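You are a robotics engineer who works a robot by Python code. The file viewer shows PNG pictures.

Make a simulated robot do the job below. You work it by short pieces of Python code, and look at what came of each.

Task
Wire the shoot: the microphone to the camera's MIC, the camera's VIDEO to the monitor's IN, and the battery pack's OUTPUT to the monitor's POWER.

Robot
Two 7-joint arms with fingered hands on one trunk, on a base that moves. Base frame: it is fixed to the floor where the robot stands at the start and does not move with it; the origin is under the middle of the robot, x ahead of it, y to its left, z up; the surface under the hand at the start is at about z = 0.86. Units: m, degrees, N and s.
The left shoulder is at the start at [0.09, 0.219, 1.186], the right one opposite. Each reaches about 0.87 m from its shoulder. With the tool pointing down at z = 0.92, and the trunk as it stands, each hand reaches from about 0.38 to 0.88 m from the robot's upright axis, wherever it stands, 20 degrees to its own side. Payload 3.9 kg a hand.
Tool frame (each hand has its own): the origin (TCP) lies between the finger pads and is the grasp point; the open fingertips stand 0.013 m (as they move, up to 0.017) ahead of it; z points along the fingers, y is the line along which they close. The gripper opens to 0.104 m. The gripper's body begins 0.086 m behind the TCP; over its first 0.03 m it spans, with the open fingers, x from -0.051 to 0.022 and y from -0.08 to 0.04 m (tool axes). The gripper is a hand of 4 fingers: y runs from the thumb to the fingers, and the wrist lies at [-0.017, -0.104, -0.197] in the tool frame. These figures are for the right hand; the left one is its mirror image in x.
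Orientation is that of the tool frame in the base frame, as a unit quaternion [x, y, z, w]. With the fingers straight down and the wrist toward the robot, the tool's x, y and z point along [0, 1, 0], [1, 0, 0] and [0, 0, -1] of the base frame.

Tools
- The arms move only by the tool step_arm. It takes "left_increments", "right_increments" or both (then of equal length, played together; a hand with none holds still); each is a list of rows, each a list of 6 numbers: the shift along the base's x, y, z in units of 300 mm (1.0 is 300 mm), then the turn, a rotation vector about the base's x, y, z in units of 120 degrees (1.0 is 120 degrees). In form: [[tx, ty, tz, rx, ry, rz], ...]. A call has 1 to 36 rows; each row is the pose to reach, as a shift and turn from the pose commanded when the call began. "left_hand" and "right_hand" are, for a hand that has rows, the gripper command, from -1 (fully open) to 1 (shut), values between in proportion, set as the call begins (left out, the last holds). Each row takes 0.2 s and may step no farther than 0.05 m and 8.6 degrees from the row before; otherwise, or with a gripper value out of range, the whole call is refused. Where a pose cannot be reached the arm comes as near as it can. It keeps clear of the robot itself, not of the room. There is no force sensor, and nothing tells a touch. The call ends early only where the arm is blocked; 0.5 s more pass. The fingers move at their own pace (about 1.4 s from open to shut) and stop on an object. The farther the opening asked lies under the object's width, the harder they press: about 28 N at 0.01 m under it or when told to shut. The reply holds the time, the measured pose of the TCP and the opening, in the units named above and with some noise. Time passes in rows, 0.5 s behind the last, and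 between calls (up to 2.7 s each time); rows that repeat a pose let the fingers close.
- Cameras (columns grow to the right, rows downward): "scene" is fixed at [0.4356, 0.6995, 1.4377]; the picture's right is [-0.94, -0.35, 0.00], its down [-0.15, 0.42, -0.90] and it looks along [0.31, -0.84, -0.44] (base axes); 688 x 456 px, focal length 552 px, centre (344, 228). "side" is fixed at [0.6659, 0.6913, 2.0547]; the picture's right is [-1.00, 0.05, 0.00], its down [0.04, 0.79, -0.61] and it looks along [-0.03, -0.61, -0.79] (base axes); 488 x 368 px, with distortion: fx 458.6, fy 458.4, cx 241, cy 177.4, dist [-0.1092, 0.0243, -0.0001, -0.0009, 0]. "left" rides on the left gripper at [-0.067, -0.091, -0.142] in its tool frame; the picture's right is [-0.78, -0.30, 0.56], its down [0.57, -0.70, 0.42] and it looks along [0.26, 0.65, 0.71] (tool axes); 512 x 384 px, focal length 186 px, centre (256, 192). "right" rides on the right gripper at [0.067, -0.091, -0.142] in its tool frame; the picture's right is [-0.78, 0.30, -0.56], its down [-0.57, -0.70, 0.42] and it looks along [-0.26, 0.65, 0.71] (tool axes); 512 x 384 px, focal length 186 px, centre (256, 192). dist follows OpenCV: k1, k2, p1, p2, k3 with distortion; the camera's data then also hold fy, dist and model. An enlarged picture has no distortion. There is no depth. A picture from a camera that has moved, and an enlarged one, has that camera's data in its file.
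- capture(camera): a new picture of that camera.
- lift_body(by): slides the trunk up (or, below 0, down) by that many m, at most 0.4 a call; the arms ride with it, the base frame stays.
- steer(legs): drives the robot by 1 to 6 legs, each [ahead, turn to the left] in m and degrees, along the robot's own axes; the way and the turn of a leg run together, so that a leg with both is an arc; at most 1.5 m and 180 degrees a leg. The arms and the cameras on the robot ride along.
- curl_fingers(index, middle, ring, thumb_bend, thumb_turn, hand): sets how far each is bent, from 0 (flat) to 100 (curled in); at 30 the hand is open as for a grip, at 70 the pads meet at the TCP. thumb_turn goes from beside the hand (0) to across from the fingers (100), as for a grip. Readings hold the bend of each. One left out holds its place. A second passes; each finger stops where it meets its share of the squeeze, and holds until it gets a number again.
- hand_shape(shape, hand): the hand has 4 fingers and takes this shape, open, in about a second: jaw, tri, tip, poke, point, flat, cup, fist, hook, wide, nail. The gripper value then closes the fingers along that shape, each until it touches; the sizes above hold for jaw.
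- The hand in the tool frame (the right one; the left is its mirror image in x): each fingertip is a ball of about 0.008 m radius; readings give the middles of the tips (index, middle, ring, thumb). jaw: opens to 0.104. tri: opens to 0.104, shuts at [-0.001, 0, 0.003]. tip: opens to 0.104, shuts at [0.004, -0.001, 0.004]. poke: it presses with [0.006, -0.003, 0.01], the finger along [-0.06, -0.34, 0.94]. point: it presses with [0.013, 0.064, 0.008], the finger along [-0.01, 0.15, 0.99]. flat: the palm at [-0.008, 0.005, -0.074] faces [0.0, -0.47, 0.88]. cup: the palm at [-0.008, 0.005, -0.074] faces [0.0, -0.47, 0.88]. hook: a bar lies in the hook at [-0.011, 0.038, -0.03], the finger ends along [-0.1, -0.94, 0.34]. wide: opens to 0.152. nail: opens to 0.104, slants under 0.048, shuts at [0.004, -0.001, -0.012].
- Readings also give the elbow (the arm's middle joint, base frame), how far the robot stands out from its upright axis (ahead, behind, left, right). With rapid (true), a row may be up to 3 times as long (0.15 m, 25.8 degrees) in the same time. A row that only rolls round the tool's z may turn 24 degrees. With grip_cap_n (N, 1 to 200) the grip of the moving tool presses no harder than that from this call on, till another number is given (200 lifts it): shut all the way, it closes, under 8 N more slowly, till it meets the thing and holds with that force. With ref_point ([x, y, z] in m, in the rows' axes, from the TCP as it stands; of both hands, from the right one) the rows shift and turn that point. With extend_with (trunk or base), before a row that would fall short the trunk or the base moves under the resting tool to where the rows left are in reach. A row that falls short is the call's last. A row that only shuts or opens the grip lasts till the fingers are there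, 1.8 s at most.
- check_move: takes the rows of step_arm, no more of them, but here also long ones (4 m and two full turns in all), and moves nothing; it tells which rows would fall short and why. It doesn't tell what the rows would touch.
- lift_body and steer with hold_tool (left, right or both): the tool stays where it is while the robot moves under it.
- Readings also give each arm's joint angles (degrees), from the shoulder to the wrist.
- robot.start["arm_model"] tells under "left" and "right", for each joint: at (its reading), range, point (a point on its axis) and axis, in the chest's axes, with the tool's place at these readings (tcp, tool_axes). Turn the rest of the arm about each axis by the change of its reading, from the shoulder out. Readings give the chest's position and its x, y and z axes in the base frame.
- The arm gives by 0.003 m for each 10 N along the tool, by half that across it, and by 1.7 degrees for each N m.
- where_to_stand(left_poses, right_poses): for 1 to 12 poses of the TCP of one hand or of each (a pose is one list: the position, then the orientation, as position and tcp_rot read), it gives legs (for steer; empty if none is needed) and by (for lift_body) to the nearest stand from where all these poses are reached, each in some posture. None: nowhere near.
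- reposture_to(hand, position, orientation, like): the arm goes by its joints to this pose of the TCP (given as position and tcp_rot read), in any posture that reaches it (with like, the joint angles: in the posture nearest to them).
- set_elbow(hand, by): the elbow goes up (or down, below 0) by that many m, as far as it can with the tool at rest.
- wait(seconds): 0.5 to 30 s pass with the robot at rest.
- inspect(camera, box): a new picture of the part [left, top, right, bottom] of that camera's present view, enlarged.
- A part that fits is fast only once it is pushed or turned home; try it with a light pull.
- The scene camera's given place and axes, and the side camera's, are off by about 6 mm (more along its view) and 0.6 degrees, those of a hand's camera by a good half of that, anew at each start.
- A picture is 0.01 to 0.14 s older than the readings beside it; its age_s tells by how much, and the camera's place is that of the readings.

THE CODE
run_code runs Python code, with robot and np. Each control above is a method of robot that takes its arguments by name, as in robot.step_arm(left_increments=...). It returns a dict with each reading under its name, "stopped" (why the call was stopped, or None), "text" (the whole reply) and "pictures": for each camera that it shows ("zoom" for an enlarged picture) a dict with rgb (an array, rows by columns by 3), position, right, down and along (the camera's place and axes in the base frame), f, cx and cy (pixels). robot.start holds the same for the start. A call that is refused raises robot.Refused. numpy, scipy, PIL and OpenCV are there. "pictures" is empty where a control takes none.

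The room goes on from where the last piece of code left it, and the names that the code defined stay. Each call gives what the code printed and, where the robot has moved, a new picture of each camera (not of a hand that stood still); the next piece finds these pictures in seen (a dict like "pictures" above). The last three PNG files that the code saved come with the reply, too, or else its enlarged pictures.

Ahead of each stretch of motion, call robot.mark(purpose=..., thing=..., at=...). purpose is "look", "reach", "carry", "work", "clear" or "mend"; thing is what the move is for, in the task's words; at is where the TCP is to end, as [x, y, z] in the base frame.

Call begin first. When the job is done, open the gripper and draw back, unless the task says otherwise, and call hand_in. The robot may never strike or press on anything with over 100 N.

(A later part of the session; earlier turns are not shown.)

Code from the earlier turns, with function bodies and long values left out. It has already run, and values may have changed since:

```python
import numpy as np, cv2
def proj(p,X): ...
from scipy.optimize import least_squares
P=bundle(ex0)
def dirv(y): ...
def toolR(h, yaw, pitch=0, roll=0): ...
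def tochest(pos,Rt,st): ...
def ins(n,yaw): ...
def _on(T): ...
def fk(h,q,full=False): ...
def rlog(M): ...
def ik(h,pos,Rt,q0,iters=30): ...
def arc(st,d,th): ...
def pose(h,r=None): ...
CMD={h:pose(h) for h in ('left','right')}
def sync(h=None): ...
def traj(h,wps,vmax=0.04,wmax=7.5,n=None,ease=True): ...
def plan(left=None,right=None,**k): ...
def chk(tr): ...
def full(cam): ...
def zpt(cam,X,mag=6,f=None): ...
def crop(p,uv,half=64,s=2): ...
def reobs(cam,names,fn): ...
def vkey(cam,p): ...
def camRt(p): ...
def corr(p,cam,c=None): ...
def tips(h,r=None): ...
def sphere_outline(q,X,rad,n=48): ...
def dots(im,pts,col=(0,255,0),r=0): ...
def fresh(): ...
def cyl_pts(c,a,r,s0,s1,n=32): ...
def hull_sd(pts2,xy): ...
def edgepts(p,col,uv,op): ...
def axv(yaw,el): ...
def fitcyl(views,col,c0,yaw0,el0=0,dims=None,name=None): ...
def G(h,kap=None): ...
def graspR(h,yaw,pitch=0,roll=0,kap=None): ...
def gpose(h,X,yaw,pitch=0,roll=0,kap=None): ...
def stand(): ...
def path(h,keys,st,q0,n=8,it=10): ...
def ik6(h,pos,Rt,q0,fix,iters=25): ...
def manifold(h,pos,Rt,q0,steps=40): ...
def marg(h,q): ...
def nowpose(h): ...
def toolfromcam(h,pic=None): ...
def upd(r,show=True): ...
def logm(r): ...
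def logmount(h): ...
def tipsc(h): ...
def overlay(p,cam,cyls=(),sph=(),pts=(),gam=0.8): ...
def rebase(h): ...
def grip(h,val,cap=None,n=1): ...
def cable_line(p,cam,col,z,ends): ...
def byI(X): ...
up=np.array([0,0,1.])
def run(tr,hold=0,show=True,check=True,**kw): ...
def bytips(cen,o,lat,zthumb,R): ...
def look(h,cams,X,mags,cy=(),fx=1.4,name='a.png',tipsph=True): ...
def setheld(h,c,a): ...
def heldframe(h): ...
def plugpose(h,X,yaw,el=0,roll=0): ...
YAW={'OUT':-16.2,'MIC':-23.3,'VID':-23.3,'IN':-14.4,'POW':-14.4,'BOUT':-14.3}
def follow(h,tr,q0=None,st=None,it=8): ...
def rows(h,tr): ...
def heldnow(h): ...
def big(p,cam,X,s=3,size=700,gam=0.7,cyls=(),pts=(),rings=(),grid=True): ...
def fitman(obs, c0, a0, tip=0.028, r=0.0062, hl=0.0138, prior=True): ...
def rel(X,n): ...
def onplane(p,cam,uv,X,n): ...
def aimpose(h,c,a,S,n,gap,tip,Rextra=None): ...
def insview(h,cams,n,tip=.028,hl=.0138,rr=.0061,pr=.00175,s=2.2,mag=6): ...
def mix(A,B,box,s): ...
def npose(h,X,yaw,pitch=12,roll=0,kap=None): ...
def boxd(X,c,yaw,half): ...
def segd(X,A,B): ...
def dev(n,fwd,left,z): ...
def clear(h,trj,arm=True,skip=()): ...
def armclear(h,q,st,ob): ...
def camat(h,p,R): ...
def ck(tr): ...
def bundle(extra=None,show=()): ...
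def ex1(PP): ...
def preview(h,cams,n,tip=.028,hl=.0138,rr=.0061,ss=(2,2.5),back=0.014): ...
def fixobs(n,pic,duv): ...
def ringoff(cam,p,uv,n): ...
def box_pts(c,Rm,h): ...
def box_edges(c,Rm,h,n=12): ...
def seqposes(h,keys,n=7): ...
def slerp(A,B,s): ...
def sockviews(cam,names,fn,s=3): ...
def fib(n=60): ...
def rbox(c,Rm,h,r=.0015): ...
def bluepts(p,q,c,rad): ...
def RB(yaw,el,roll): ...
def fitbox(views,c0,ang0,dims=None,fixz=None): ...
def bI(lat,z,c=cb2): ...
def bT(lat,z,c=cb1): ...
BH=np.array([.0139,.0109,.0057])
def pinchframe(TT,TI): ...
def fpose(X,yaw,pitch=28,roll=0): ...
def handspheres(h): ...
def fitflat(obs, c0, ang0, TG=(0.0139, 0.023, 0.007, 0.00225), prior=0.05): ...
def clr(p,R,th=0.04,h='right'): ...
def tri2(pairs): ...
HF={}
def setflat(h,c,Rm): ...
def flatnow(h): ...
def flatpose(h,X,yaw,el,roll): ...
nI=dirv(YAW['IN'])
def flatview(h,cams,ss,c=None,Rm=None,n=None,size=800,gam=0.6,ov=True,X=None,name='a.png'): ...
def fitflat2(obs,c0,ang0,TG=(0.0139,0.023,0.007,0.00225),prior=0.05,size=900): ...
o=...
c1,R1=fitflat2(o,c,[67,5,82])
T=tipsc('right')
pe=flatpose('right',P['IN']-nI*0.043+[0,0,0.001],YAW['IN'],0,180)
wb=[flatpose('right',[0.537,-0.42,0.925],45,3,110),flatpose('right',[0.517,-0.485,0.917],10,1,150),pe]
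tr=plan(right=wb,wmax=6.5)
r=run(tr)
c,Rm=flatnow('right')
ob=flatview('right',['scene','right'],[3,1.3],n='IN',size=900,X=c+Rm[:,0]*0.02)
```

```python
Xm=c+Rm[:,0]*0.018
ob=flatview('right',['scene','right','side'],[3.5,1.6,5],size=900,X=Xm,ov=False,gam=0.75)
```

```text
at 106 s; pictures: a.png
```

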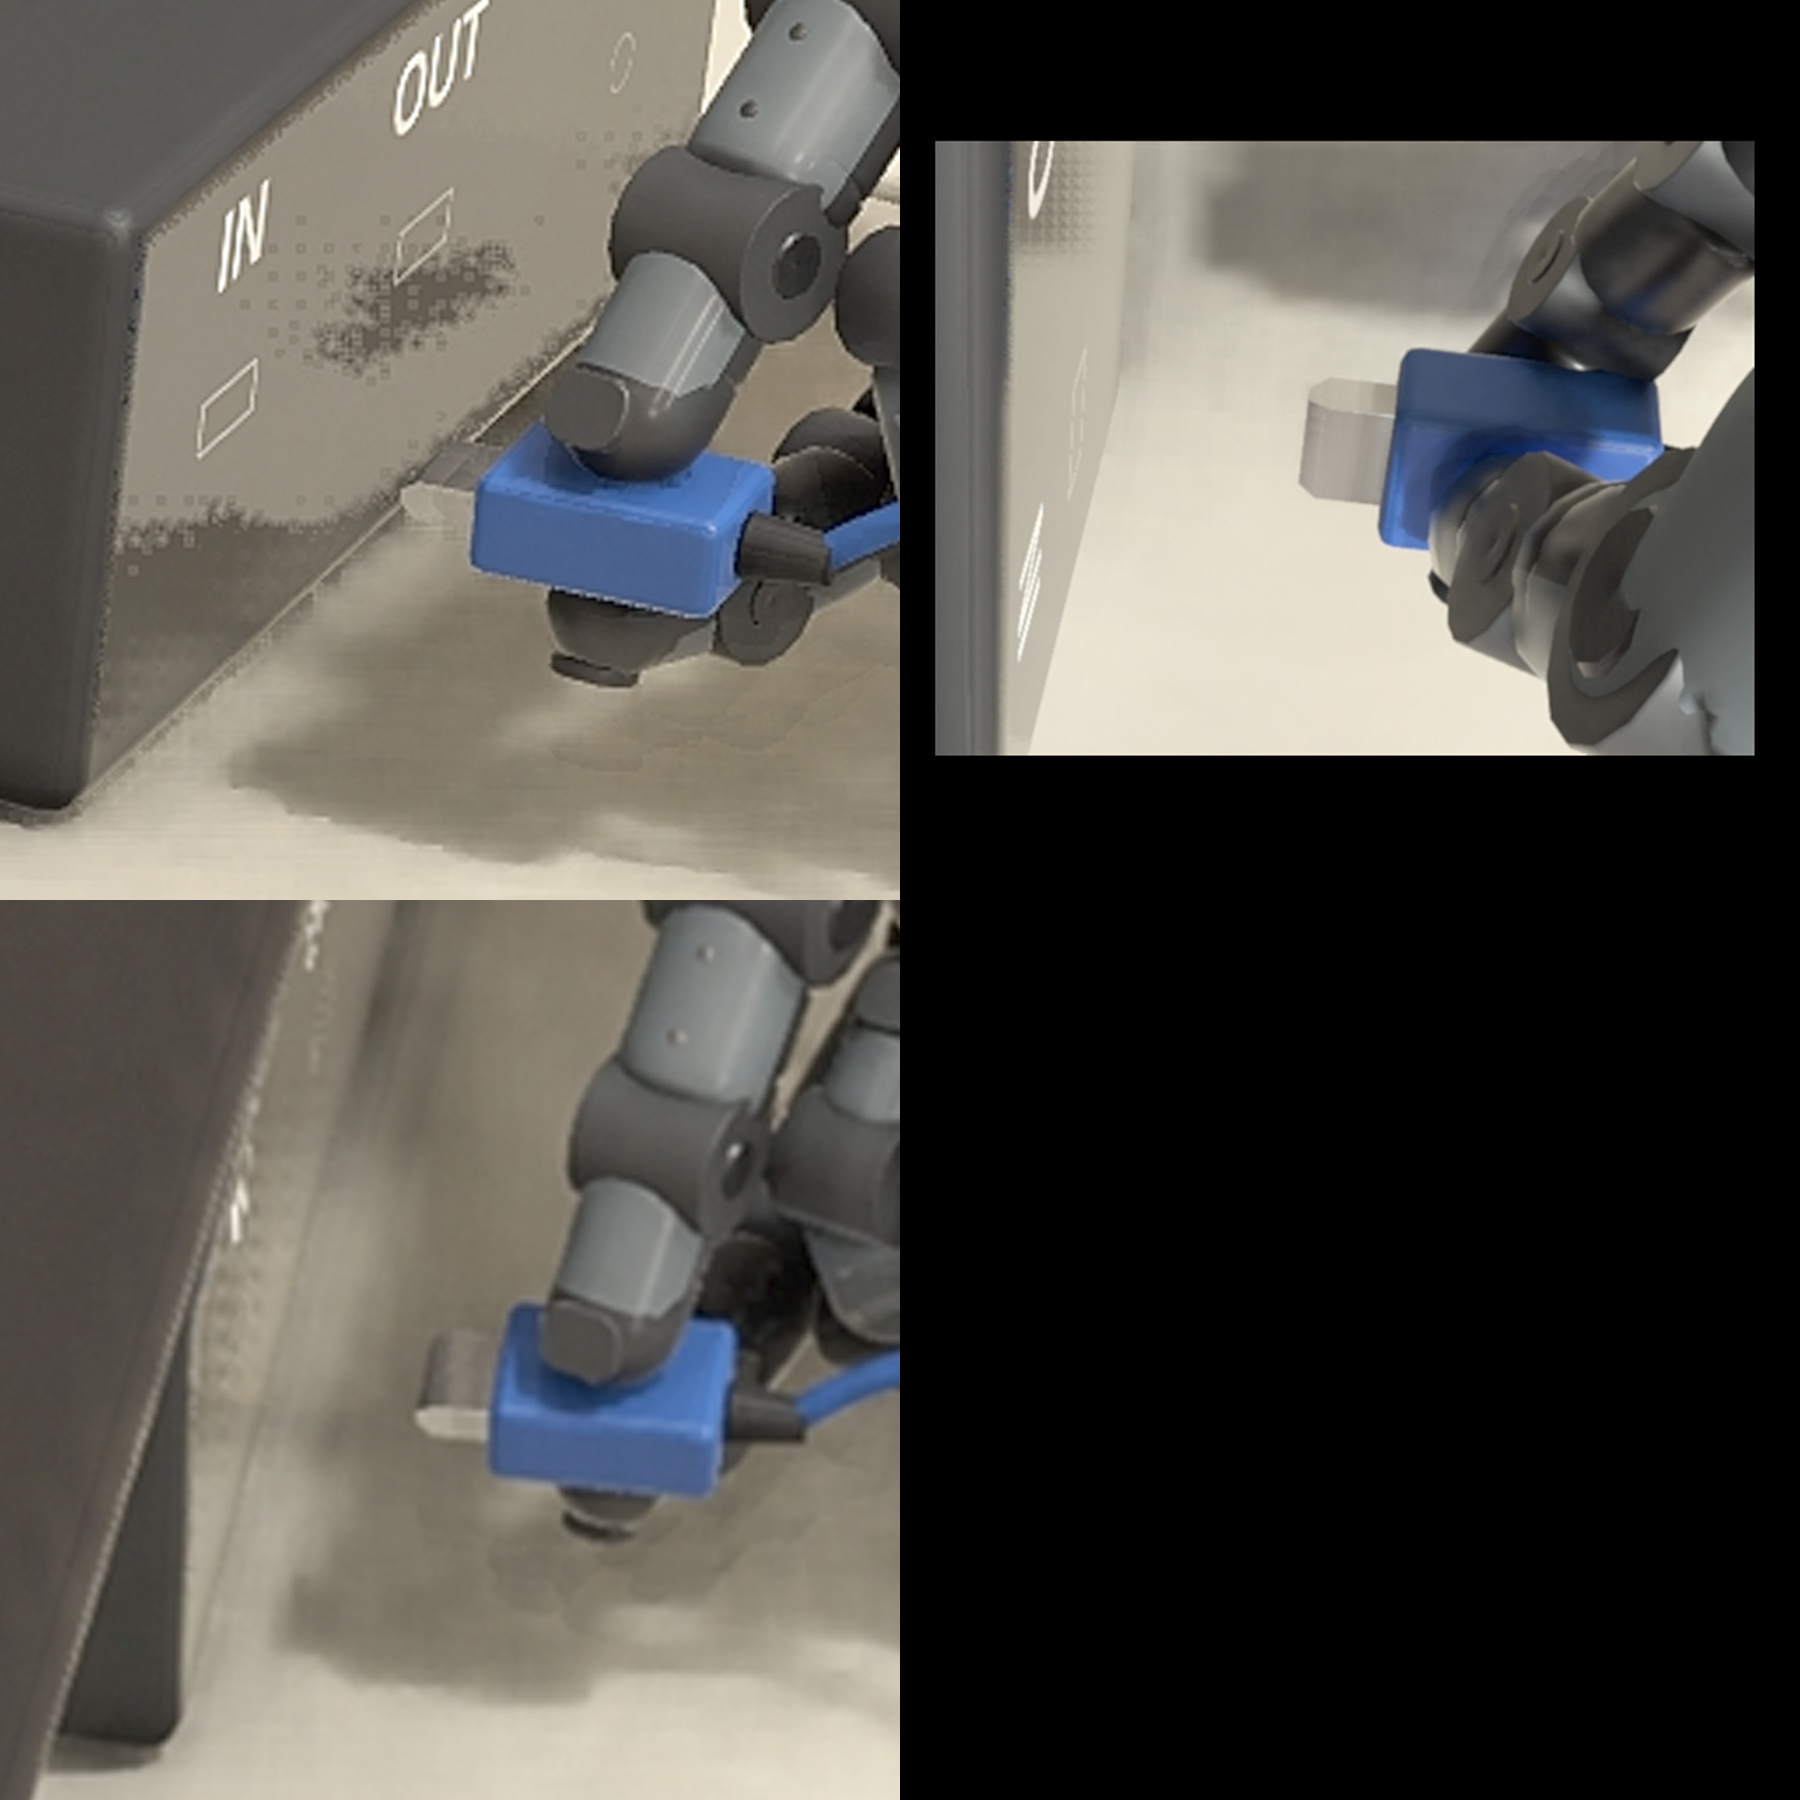

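```python
def fitflat3(obs,c0,ang0,n=None,h='right',size=900,free=False,TG=(0.0139,0.023,0.007,0.00225),rr=0.0018):
    Q=[]
    for i,(cam,p,f,d) in enumerate(obs):
        g=lambda x:f(x[0]%size,x[1]%size)
        Q.append((cam,corr(p,cam),{k:(np.array([g(x) for x in v]) if k not in('lines','wl') else [(np.array(a)*1e-3,ax,np.array([g(x) for x in pts])) for a,ax,pts in v]) for k,v in d.items()}))
    tg=np.array([[s,y*TG[2],z*TG[3]] for s in (TG[0],TG[1]) for y in (-1,1) for z in (-1,1)])
    def res(x):
        c=c0+x[:3]*1e-3;Rm=RB(*x[3:6]);out=[];hh=BH+x[9:12]*1e-3
        for cam,q,d in Q:
            if cam==h: q=dict(q);q['position']=np.array(q['position'])+x[6:9]*1e-3
            k=q['f']/((c-q['position'])@q['along'])/1000
            if 'edge' in d: out+=list(hull_sd(proj(q,rbox(c,Rm,hh,rr)),d['edge'])/k)
            if 'tongue' in d: out+=list(hull_sd(proj(q,c+tg@Rm.T),d['tongue'])/k*0.6)
            if 'sock' in d: out+=list((proj(q,P[n])-d['sock'].mean(0))/k*2)
            for a,ax,pts in d.get('lines',[]):
                A=proj(q,c+Rm@a);B=proj(q,c+Rm@a+Rm[:,ax]*0.005);e=(B-A)/np.linalg.norm(B-A)
                out+=list(((pts-A)@[e[1],-e[0]])/k*0.6)
        return np.r_[out,x[:3]*0.02,x[6:9]*0.1,x[9:12]*(0.3 if free else 10)]
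    s=least_squares(res,np.r_[.01,.01,.01,np.array(ang0)+.01,np.ones(6)*.01]);c=c0+s.x[:3]*1e-3;Rm=RB(*s.x[3:6])
    print(c.round(4),s.x[3:6].round(1),'camshift',s.x[6:9].round(1),'dims',s.x[9:].round(2),'\nres',s.fun.round(2))
    print('sd',(np.sqrt(np.diag(np.linalg.inv(s.jac.T@s.jac)))*0.25).round(2)[:6])
    if n: print('tip rel',rel(c+Rm[:,0]*TG[1],n))
    return c,Rm
o=[ob[0]+({'sock':[(197,458),(203,405),(257,360),(253,412)],'edge':[(474,520),(472,555),(500,578),(600,598),(690,615),(728,598),(773,490),(720,455),(755,464),(500,465),(535,432)],
   'lines':[((0,-10.4,-5.2),0,[(495,490),(700,527)]),((18,-7,-2.25),0,[(440,484),(470,490)])]},),
   ob[1]+({'sock':[(1086,348),(1083,452),(1068,498),(1073,395)],'edge':[(1425,350),(1530,364),(1640,380),(1660,420),(1399,380),(1381,510),(1410,547)],'tongue':[(1306,420),(1301,470),(1360,381),(1350,500)],
   'lines':[((0,10.4,-5.2),0,[(1420,421),(1640,449)]),((18,7,-2.25),0,[(1335,410),(1390,416)])]},),
   ob[2]+({'edge':[(492,1430),(492,1460),(520,1479),(600,1487),(690,1496),(720,1470),(736,1345),(715,1322),(525,1304),(503,1350)],'tongue':[(430,1350),(470,1335),(460,1438)]},)]
c,Rm=flatnow('right')
for sel,fr in (((0,1,2),True),((0,1),True),((0,2),True)):
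    c1,R1=fitflat3([o[i] for i in sel],c,[YAW['IN'],0,180],'IN',free=fr)
```

```text
[ 0.5069 -0.5327  0.8969] [-12.7  -1.6 180. ] camshift [-2.3  1.8 -0.8] dims [-0.09 -0.43  0.03] 
res [-0.05 -0.2   0.08  0.05 -0.08  0.31  0.08  0.26  0.02 -0.17 -0.41 -0.13
 -0.15  0.01 -0.23 -0.45 -0.45  0.02  0.08  0.01  0.1   0.15 -0.1  -0.2
  0.02 -0.06 -0.01 -0.16  0.04  0.01  0.32  0.21  0.13  0.04  0.16  0.11
  0.03  0.05  0.07 -0.14 -0.28 -0.19 -0.11  0.41  0.16 -0.24 -0.03 -0.05
  0.05 -0.05 -0.23  0.18 -0.08 -0.03 -0.13  0.01]
sd [0.08 0.14 0.1  0.44 0.4  0.75]
tip rel [-23.3   0.4  -2.9]
[ 0.5066 -0.5328  0.897 ] [-13.   -1.2 179.3] camshift [-2.6  1.2 -0.1] dims [-0.09 -0.25 -0.04] 
res [ 0.14 -0.02  0.22  0.1  -0.11  0.19 -0.26  0.08 -0.12 -0.02 -0.28 -0.13
 -0.15  0.07 -0.28 -0.33 -0.34 -0.    0.05 -0.03  0.12  0.21 -0.11 -0.15
  0.09 -0.02  0.02 -0.11 -0.    0.01  0.24  0.15  0.08 -0.   -0.05  0.05
 -0.05 -0.26  0.12 -0.01 -0.03 -0.08 -0.01]
sd [0.11 0.2  0.1  0.57 0.51 0.87]
tip rel [-23.5   0.1  -2.7]
[ 0.5069 -0.533   0.8967] [-13.   -2.  182.4] camshift [0. 0. 0.] dims [-0.12 -0.49  0.31] 
res [-0.01 -0.18 -0.03  0.   -0.08  0.25  0.1   0.35  0.1  -0.31 -0.21 -0.13
 -0.15  0.21  0.04 -0.38 -0.37  0.13  0.09 -0.01  0.03  0.08 -0.04 -0.22
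 -0.23 -0.1   0.38  0.17 -0.13  0.05 -0.05  0.05 -0.06  0.    0.    0.
 -0.04 -0.15  0.09]
sd [0.08 0.33 0.23 0.92 0.71 1.17]
tip rel [-23.3   0.   -3.3]
at 106 s; pictures: none, as the robot has not moved
```

```python
BH=np.array([0.0138,0.0106,0.0057])
c1=np.array([0.5068,-0.5328,0.8969]);R1=RB(-12.9,-1.5,180)
def aimflat(h,c,Rm,n,gap,off=(0,0)):
    Rd=RB(YAW[n],0,180)@Rm.T;nn=dirv(YAW[n]);t=c+Rm[:,0]*0.023
    S=P[n]+np.cross(up,nn)*off[0]+up*off[1]
    p,R=CMD[h];pm=c-R@HF[h][0]
    return (p+(S-nn*gap-t)+(Rd-np.eye(3))@(pm-t),Rd@R),S-nn*(gap+0.023),Rd@Rm
pz,cE,RE=aimflat('right',c1,R1,'IN',0.003)
r=run(plan(right=[pz],vmax=0.008))
ob=flatview('right',['scene','right','side'],[3.5,1.6,5],c=cE,Rm=RE,size=900,X=cE+RE[:,0]*0.012,n='IN',ov=False,gam=0.75)
```

```text
NOTE ["right joints allow a turn about the tool's z of: [40.0, -90.0]"]
t 107.3 right [ 0.5246 -0.537   0.9157] err mm [-0.1 -0.6 -1.1] deg [0.  0.4 0. ] open 0.0092 q [18.3, 49.5, 3.6, 65.8, -97.0, 98.5, -79.2] chest z 1.1995
at 107 s; pictures: scene, right, side, a.png
```

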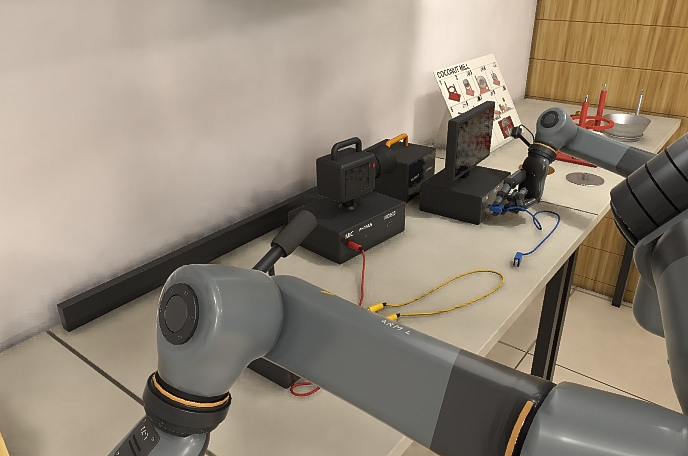

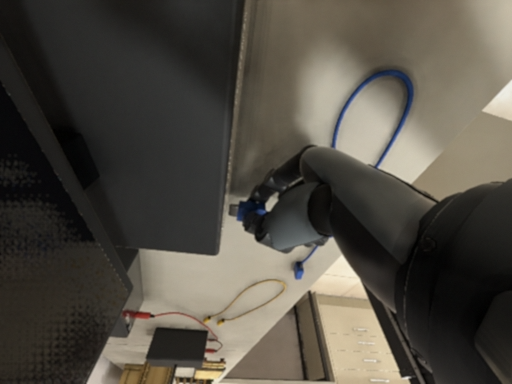

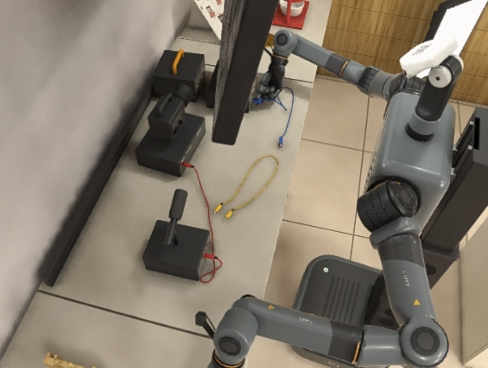

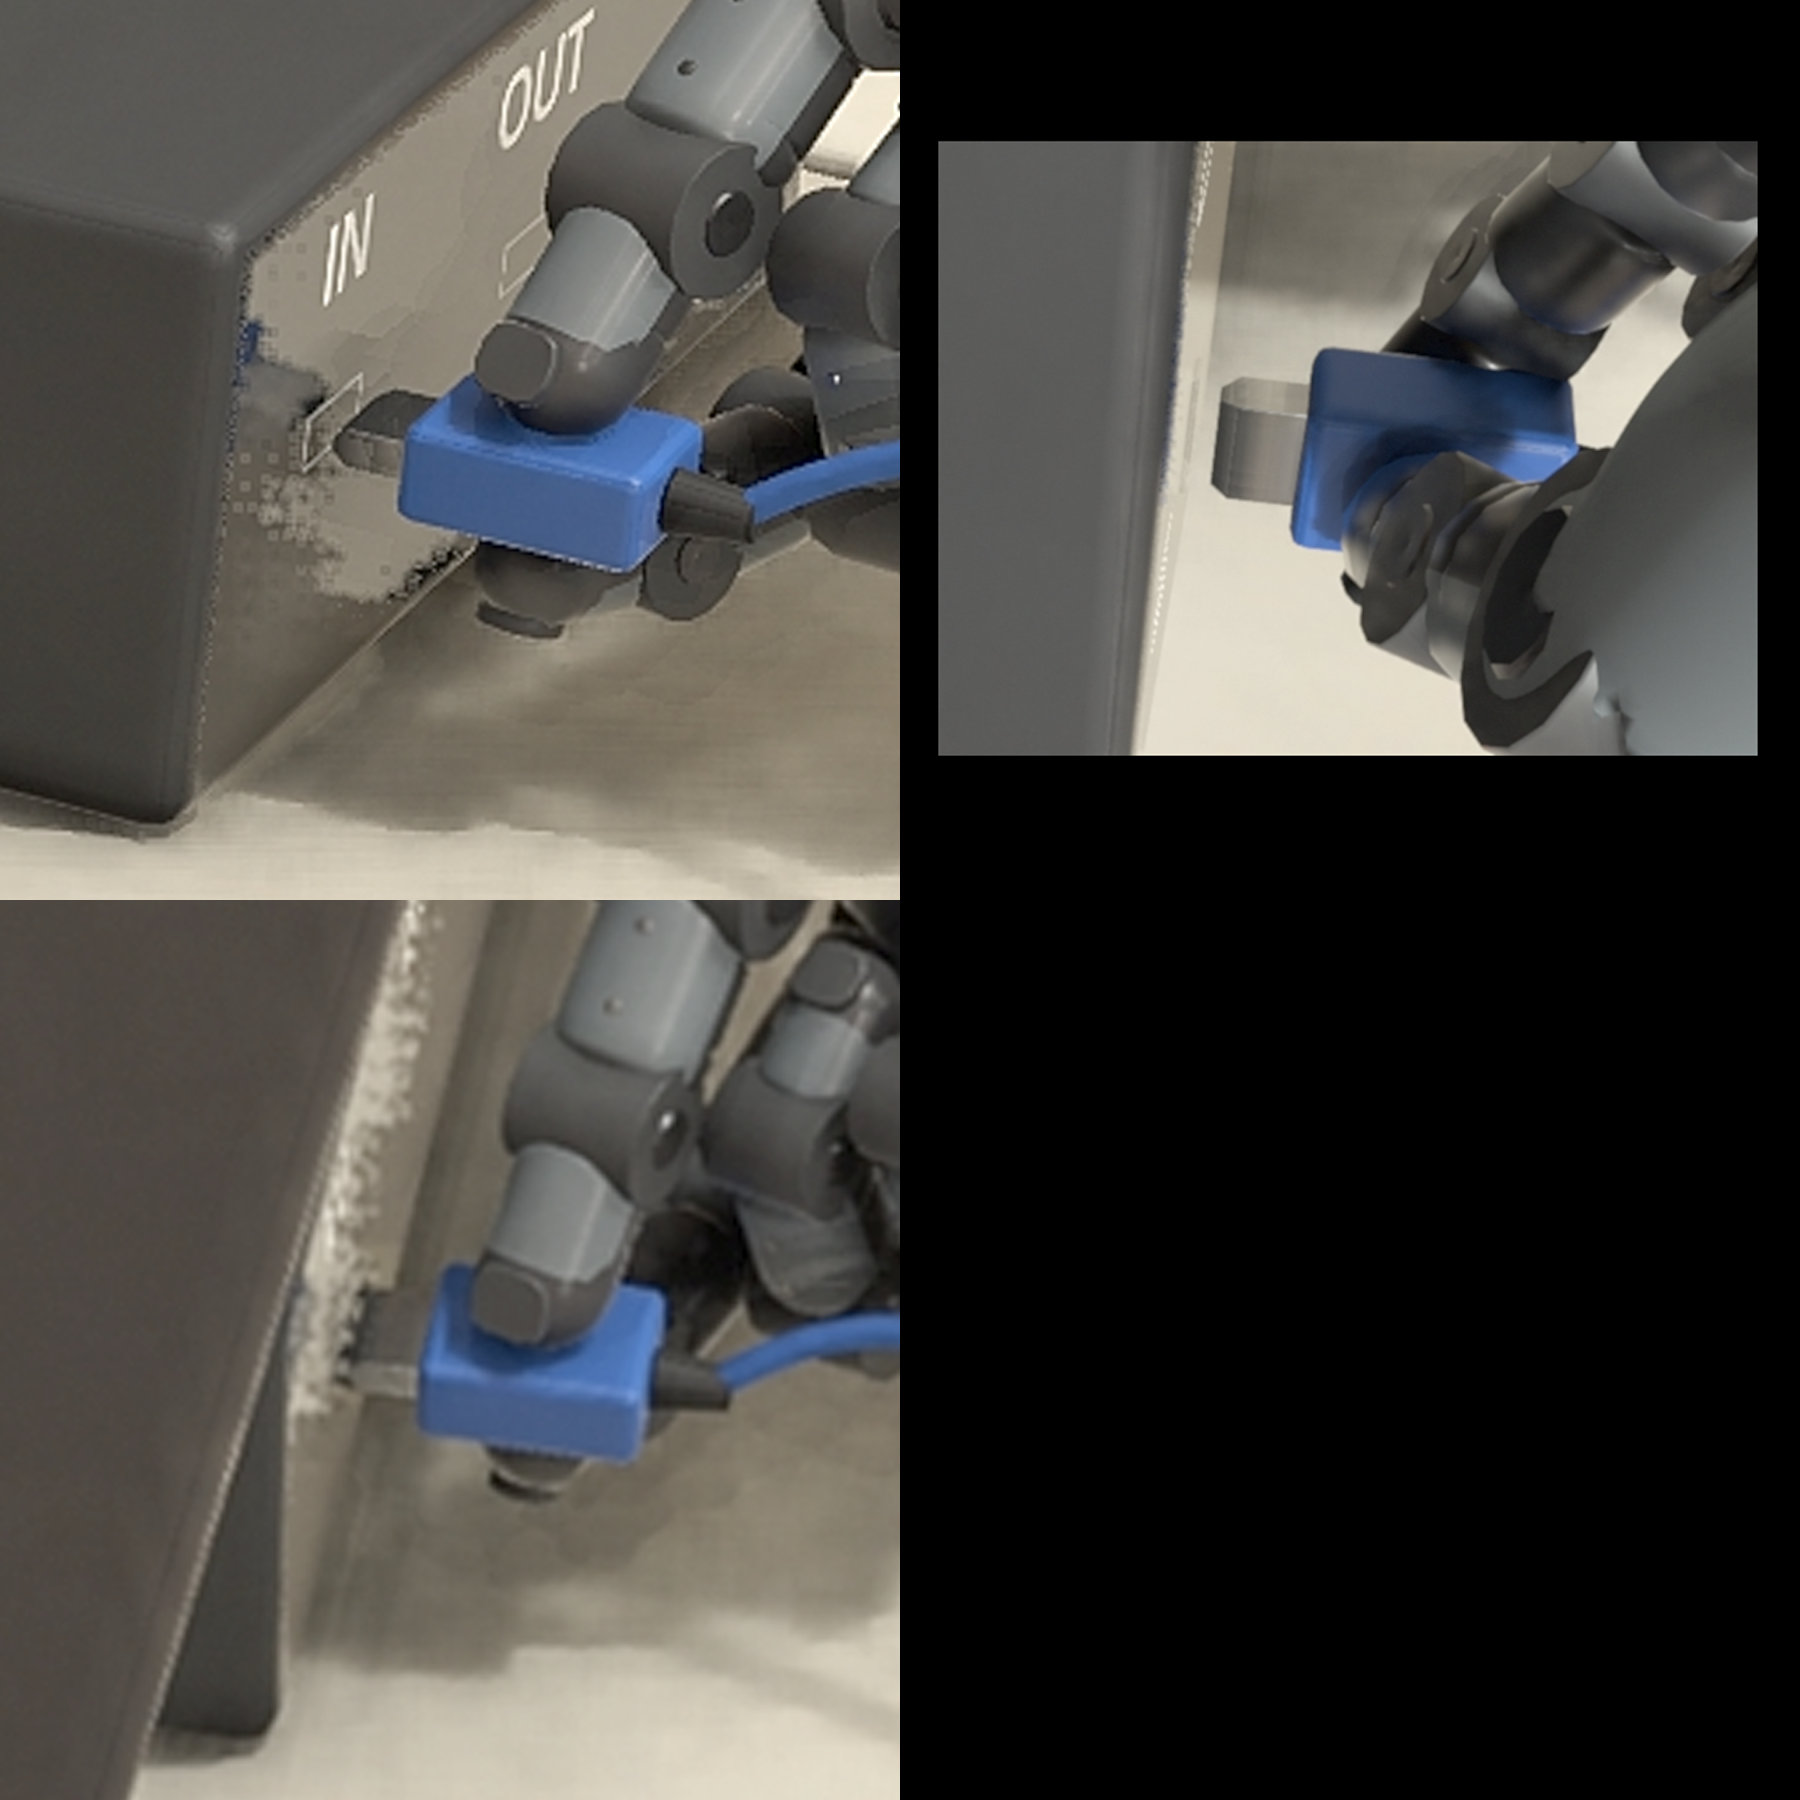

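```python
p,R=CMD['right'];pI0=p.copy()
robot.mark(purpose='work',thing='blue video plug into the monitor IN',at=[float(x) for x in p+nI*0.016])
r=run({'right':[(p+nI*d,R) for d in (0.002,0.004,0.006,0.008)]})
print(r['right_fingertips'])
ob=flatview('right',['scene','side'],[3.5,5],c=cE+nI*0.008,Rm=RE,size=900,X=cE+RE[:,0]*0.012,n='IN',ov=True,gam=0.75)
```

```text
NOTE ["right joints allow a turn about the tool's z of: [40.0, -90.0]"]
t 108.4 right [ 0.53   -0.5387  0.9159] err mm [-2.4 -0.3 -0.9] deg [0.  0.8 0.1] open 0.0092 q [20.0, 49.3, 2.7, 64.0, -97.4, 98.4, -79.5] chest z 1.1995
[[0.0097, 0.0253, 0.0069], [-0.0108, -0.003, -0.0465], [-0.0295, -0.0074, -0.0544], [0.0056, 0.0039, -0.0015]]
at 108 s; pictures: scene, right, side, a.png
```

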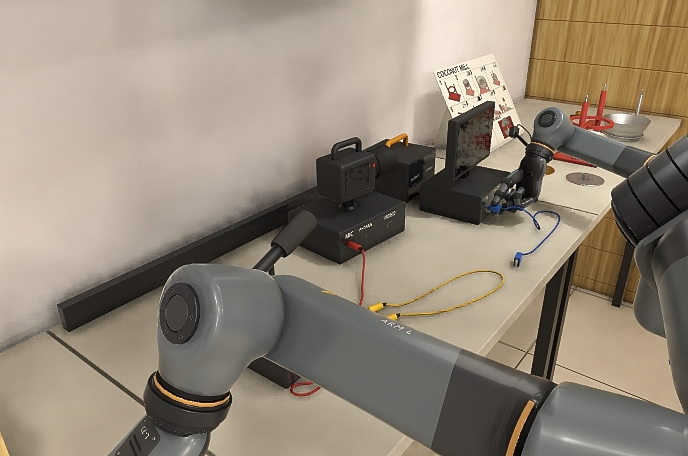

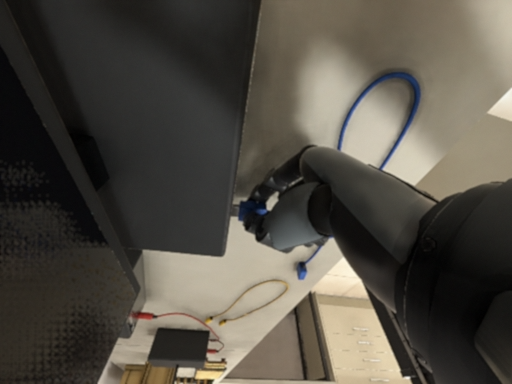

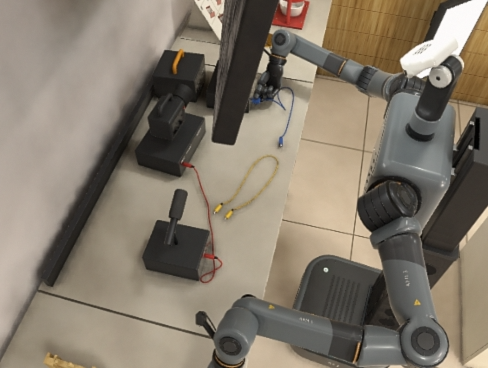

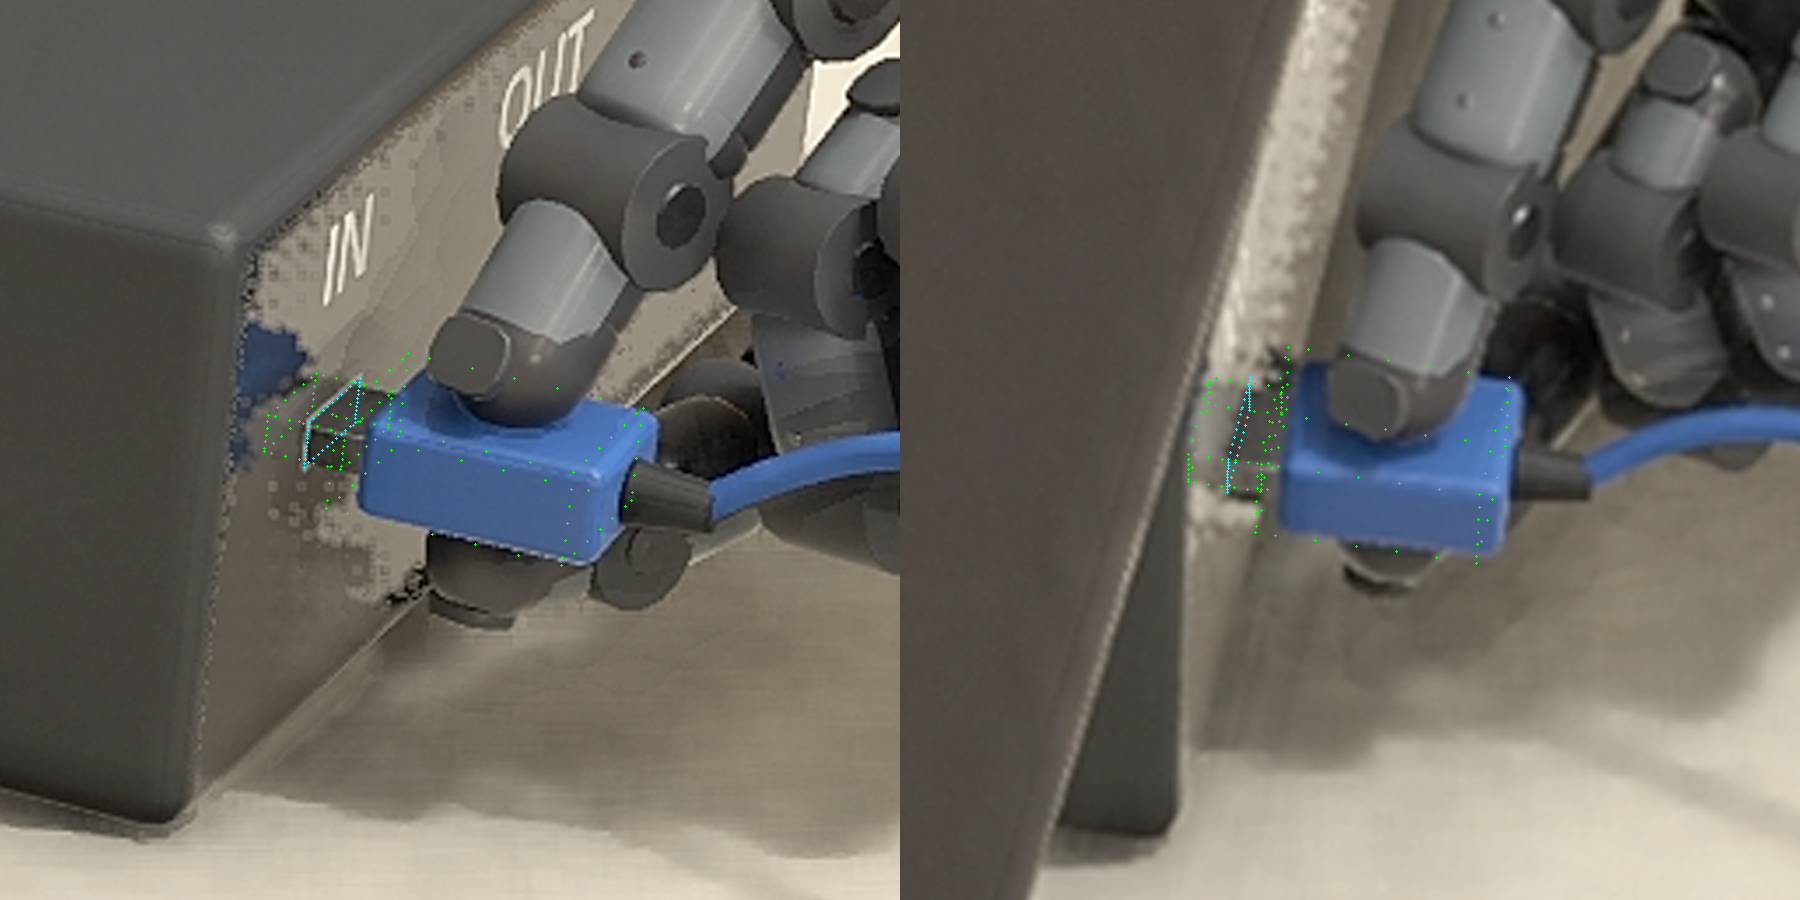

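```python
ob=flatview('right',['scene','right'],[9,1.6],c=cE+nI*0.005,Rm=RE,size=900,X=P['IN']-nI*0.005,n='IN',ov=False,gam=0.55)
```

```text
at 108 s; pictures: a.png
```

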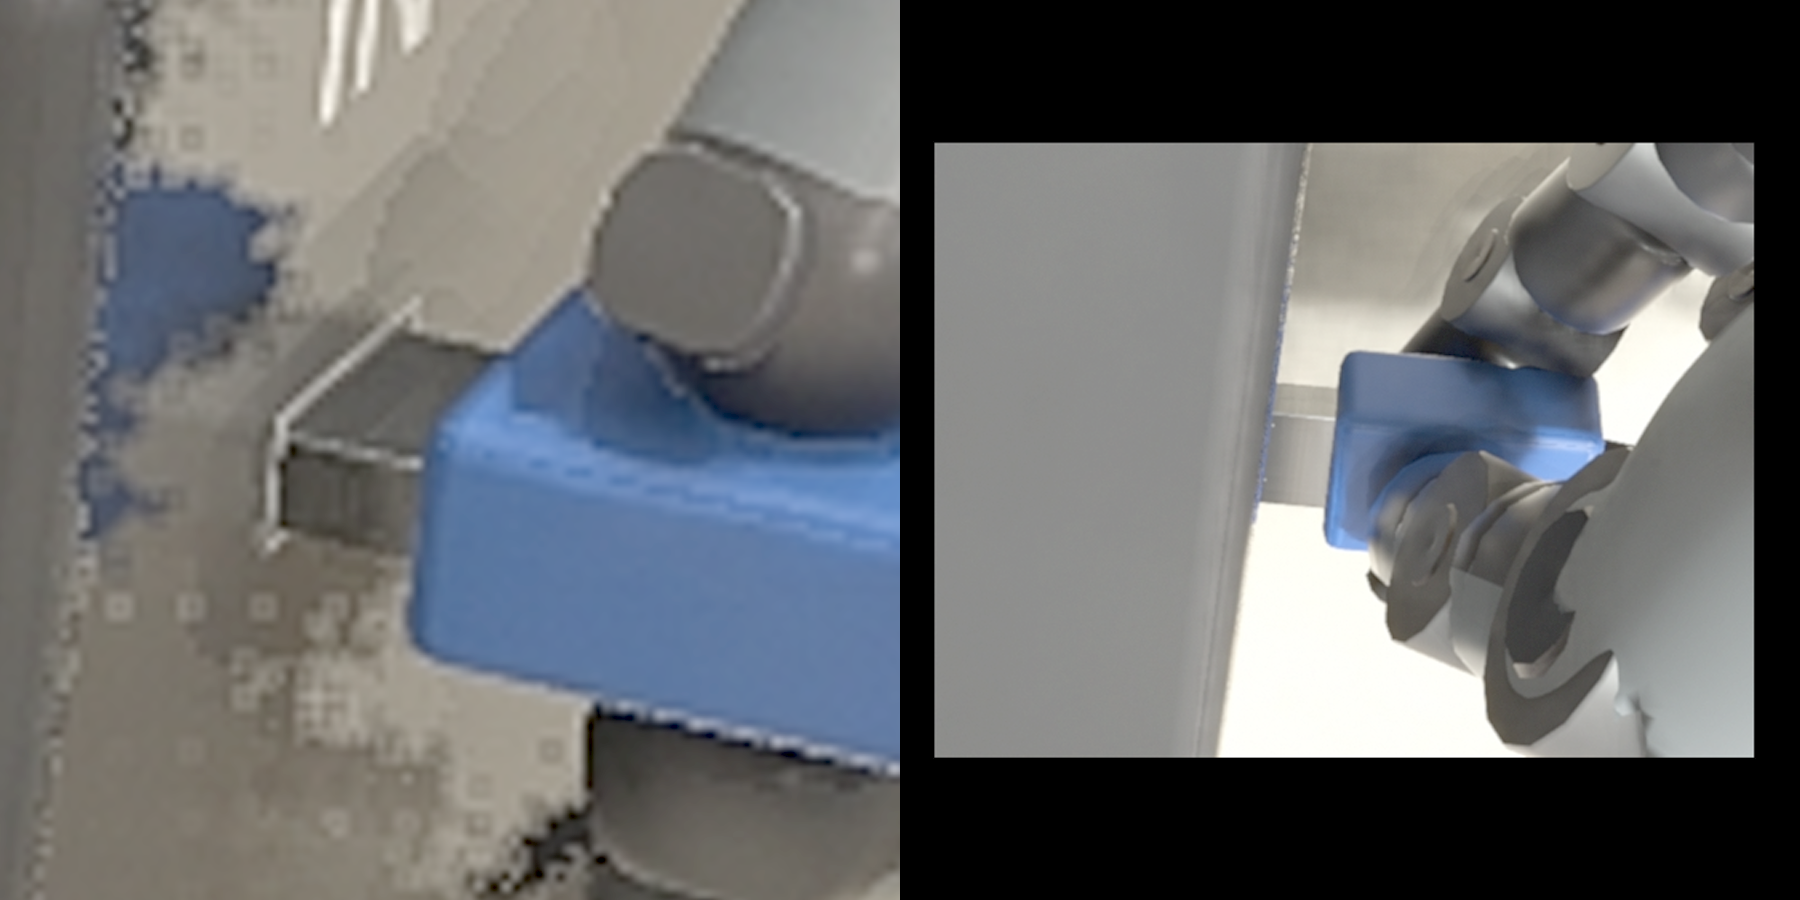

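```python
p,R=pI0,CMD['right'][1]
r=run({'right':[(p+nI*d,R) for d in (0.008,0.0095,0.011,0.0125,0.014,0.015)]},grip_cap_n=20)
print(r['right_fingertips'],r['right_bend'])
ob=flatview('right',['scene','side'],[5,5],c=cE+nI*0.012,Rm=RE,size=900,X=cE+RE[:,0]*0.012,n='IN',ov=True,gam=0.65)
```

```text
NOTE ["right joints allow a turn about the tool's z of: [40.0, -90.0]"]
t 110.1 right [ 0.538  -0.5408  0.917 ] err mm [-1.2 -0.7  0.2] deg [-0.   0.5  0.1] open 0.0094 q [21.5, 49.1, 2.0, 62.5, -97.7, 98.3, -79.9] chest z 1.1995
[[0.0097, 0.0253, 0.0069], [-0.0108, -0.003, -0.0465], [-0.0295, -0.0074, -0.0544], [0.0055, 0.0028, -0.0019]] [53.0, 93.0, 95.0, 76.0, 100.0]
at 110 s; pictures: scene, right, side, a.png
```

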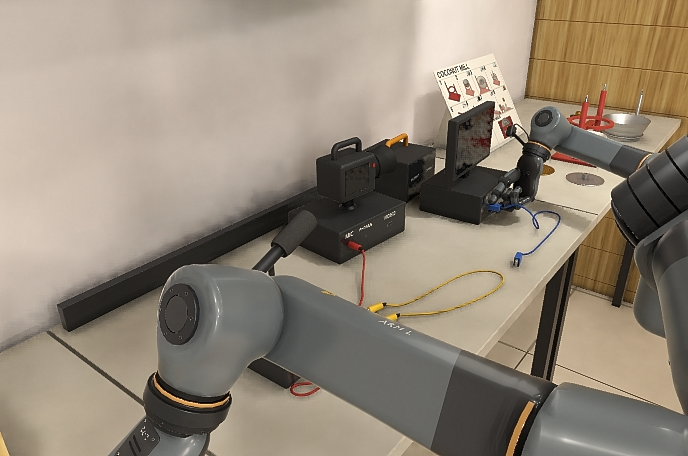

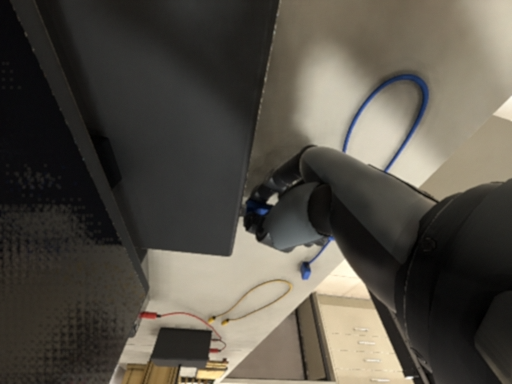

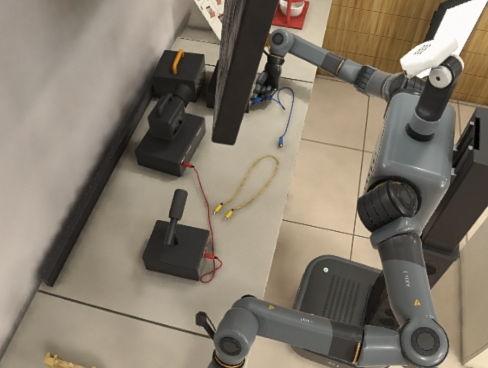

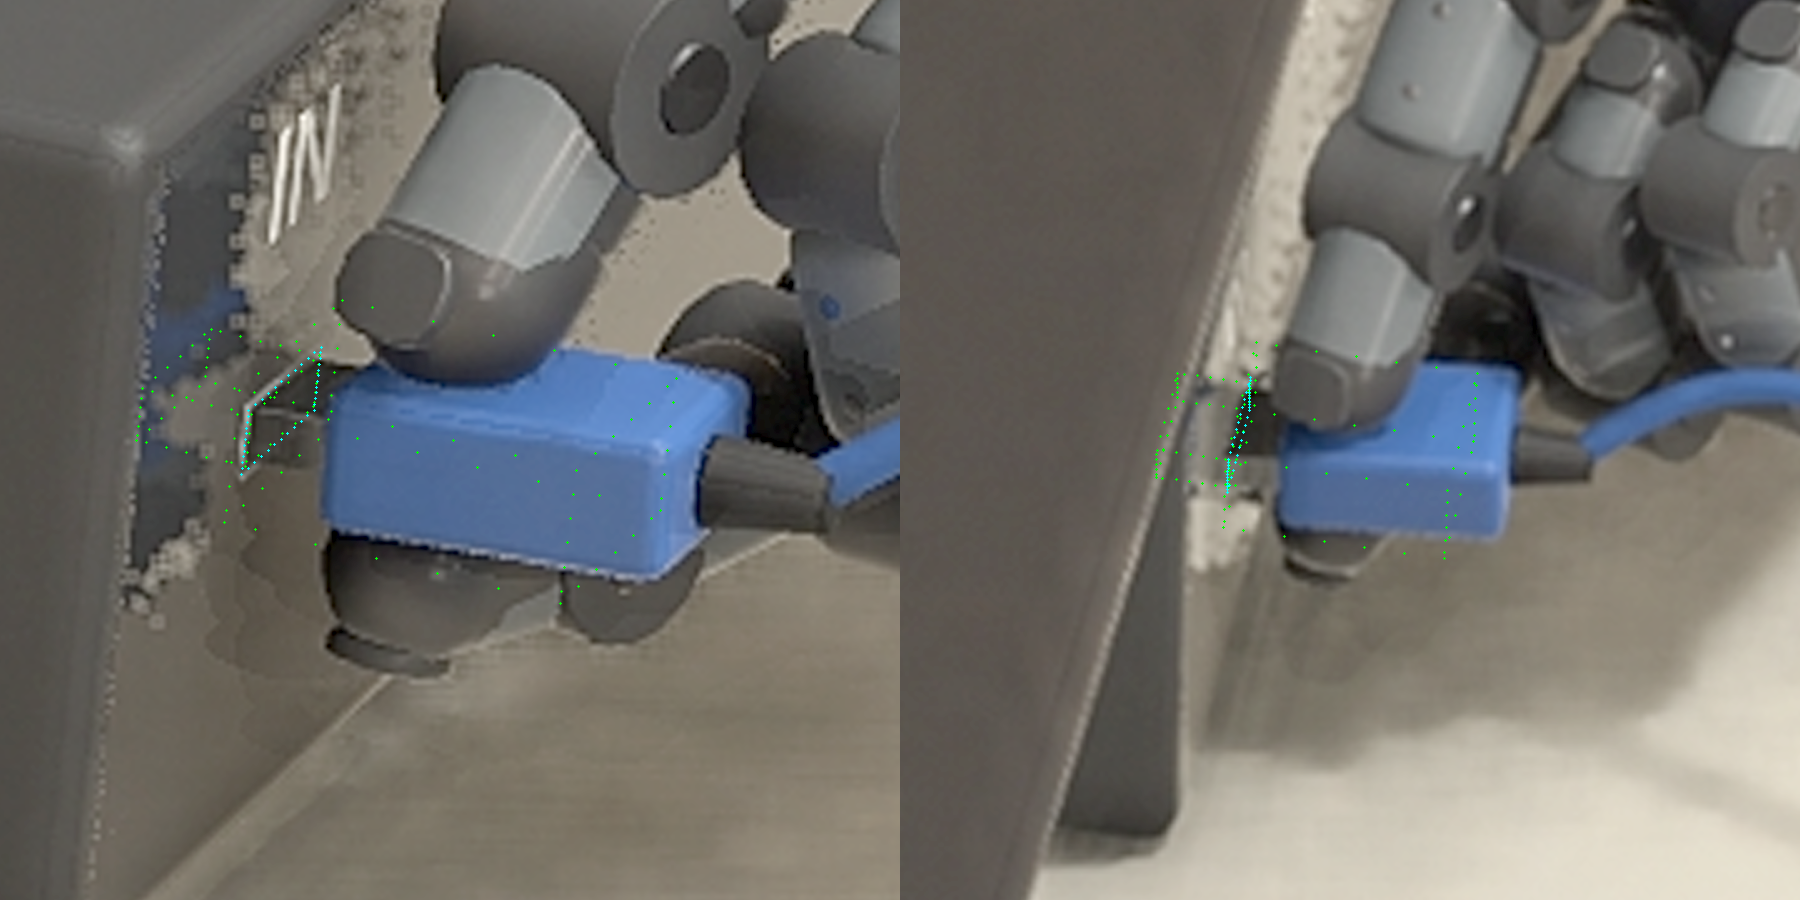

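```python
cS=P['IN']-nI*0.021
ob=flatview('right',['scene','right','side'],[6,1.6,7],c=cS,Rm=RE,size=900,X=cS+nI*0.004,n='IN',ov=False,gam=0.6)
```

```text
at 110 s; pictures: a.png
```

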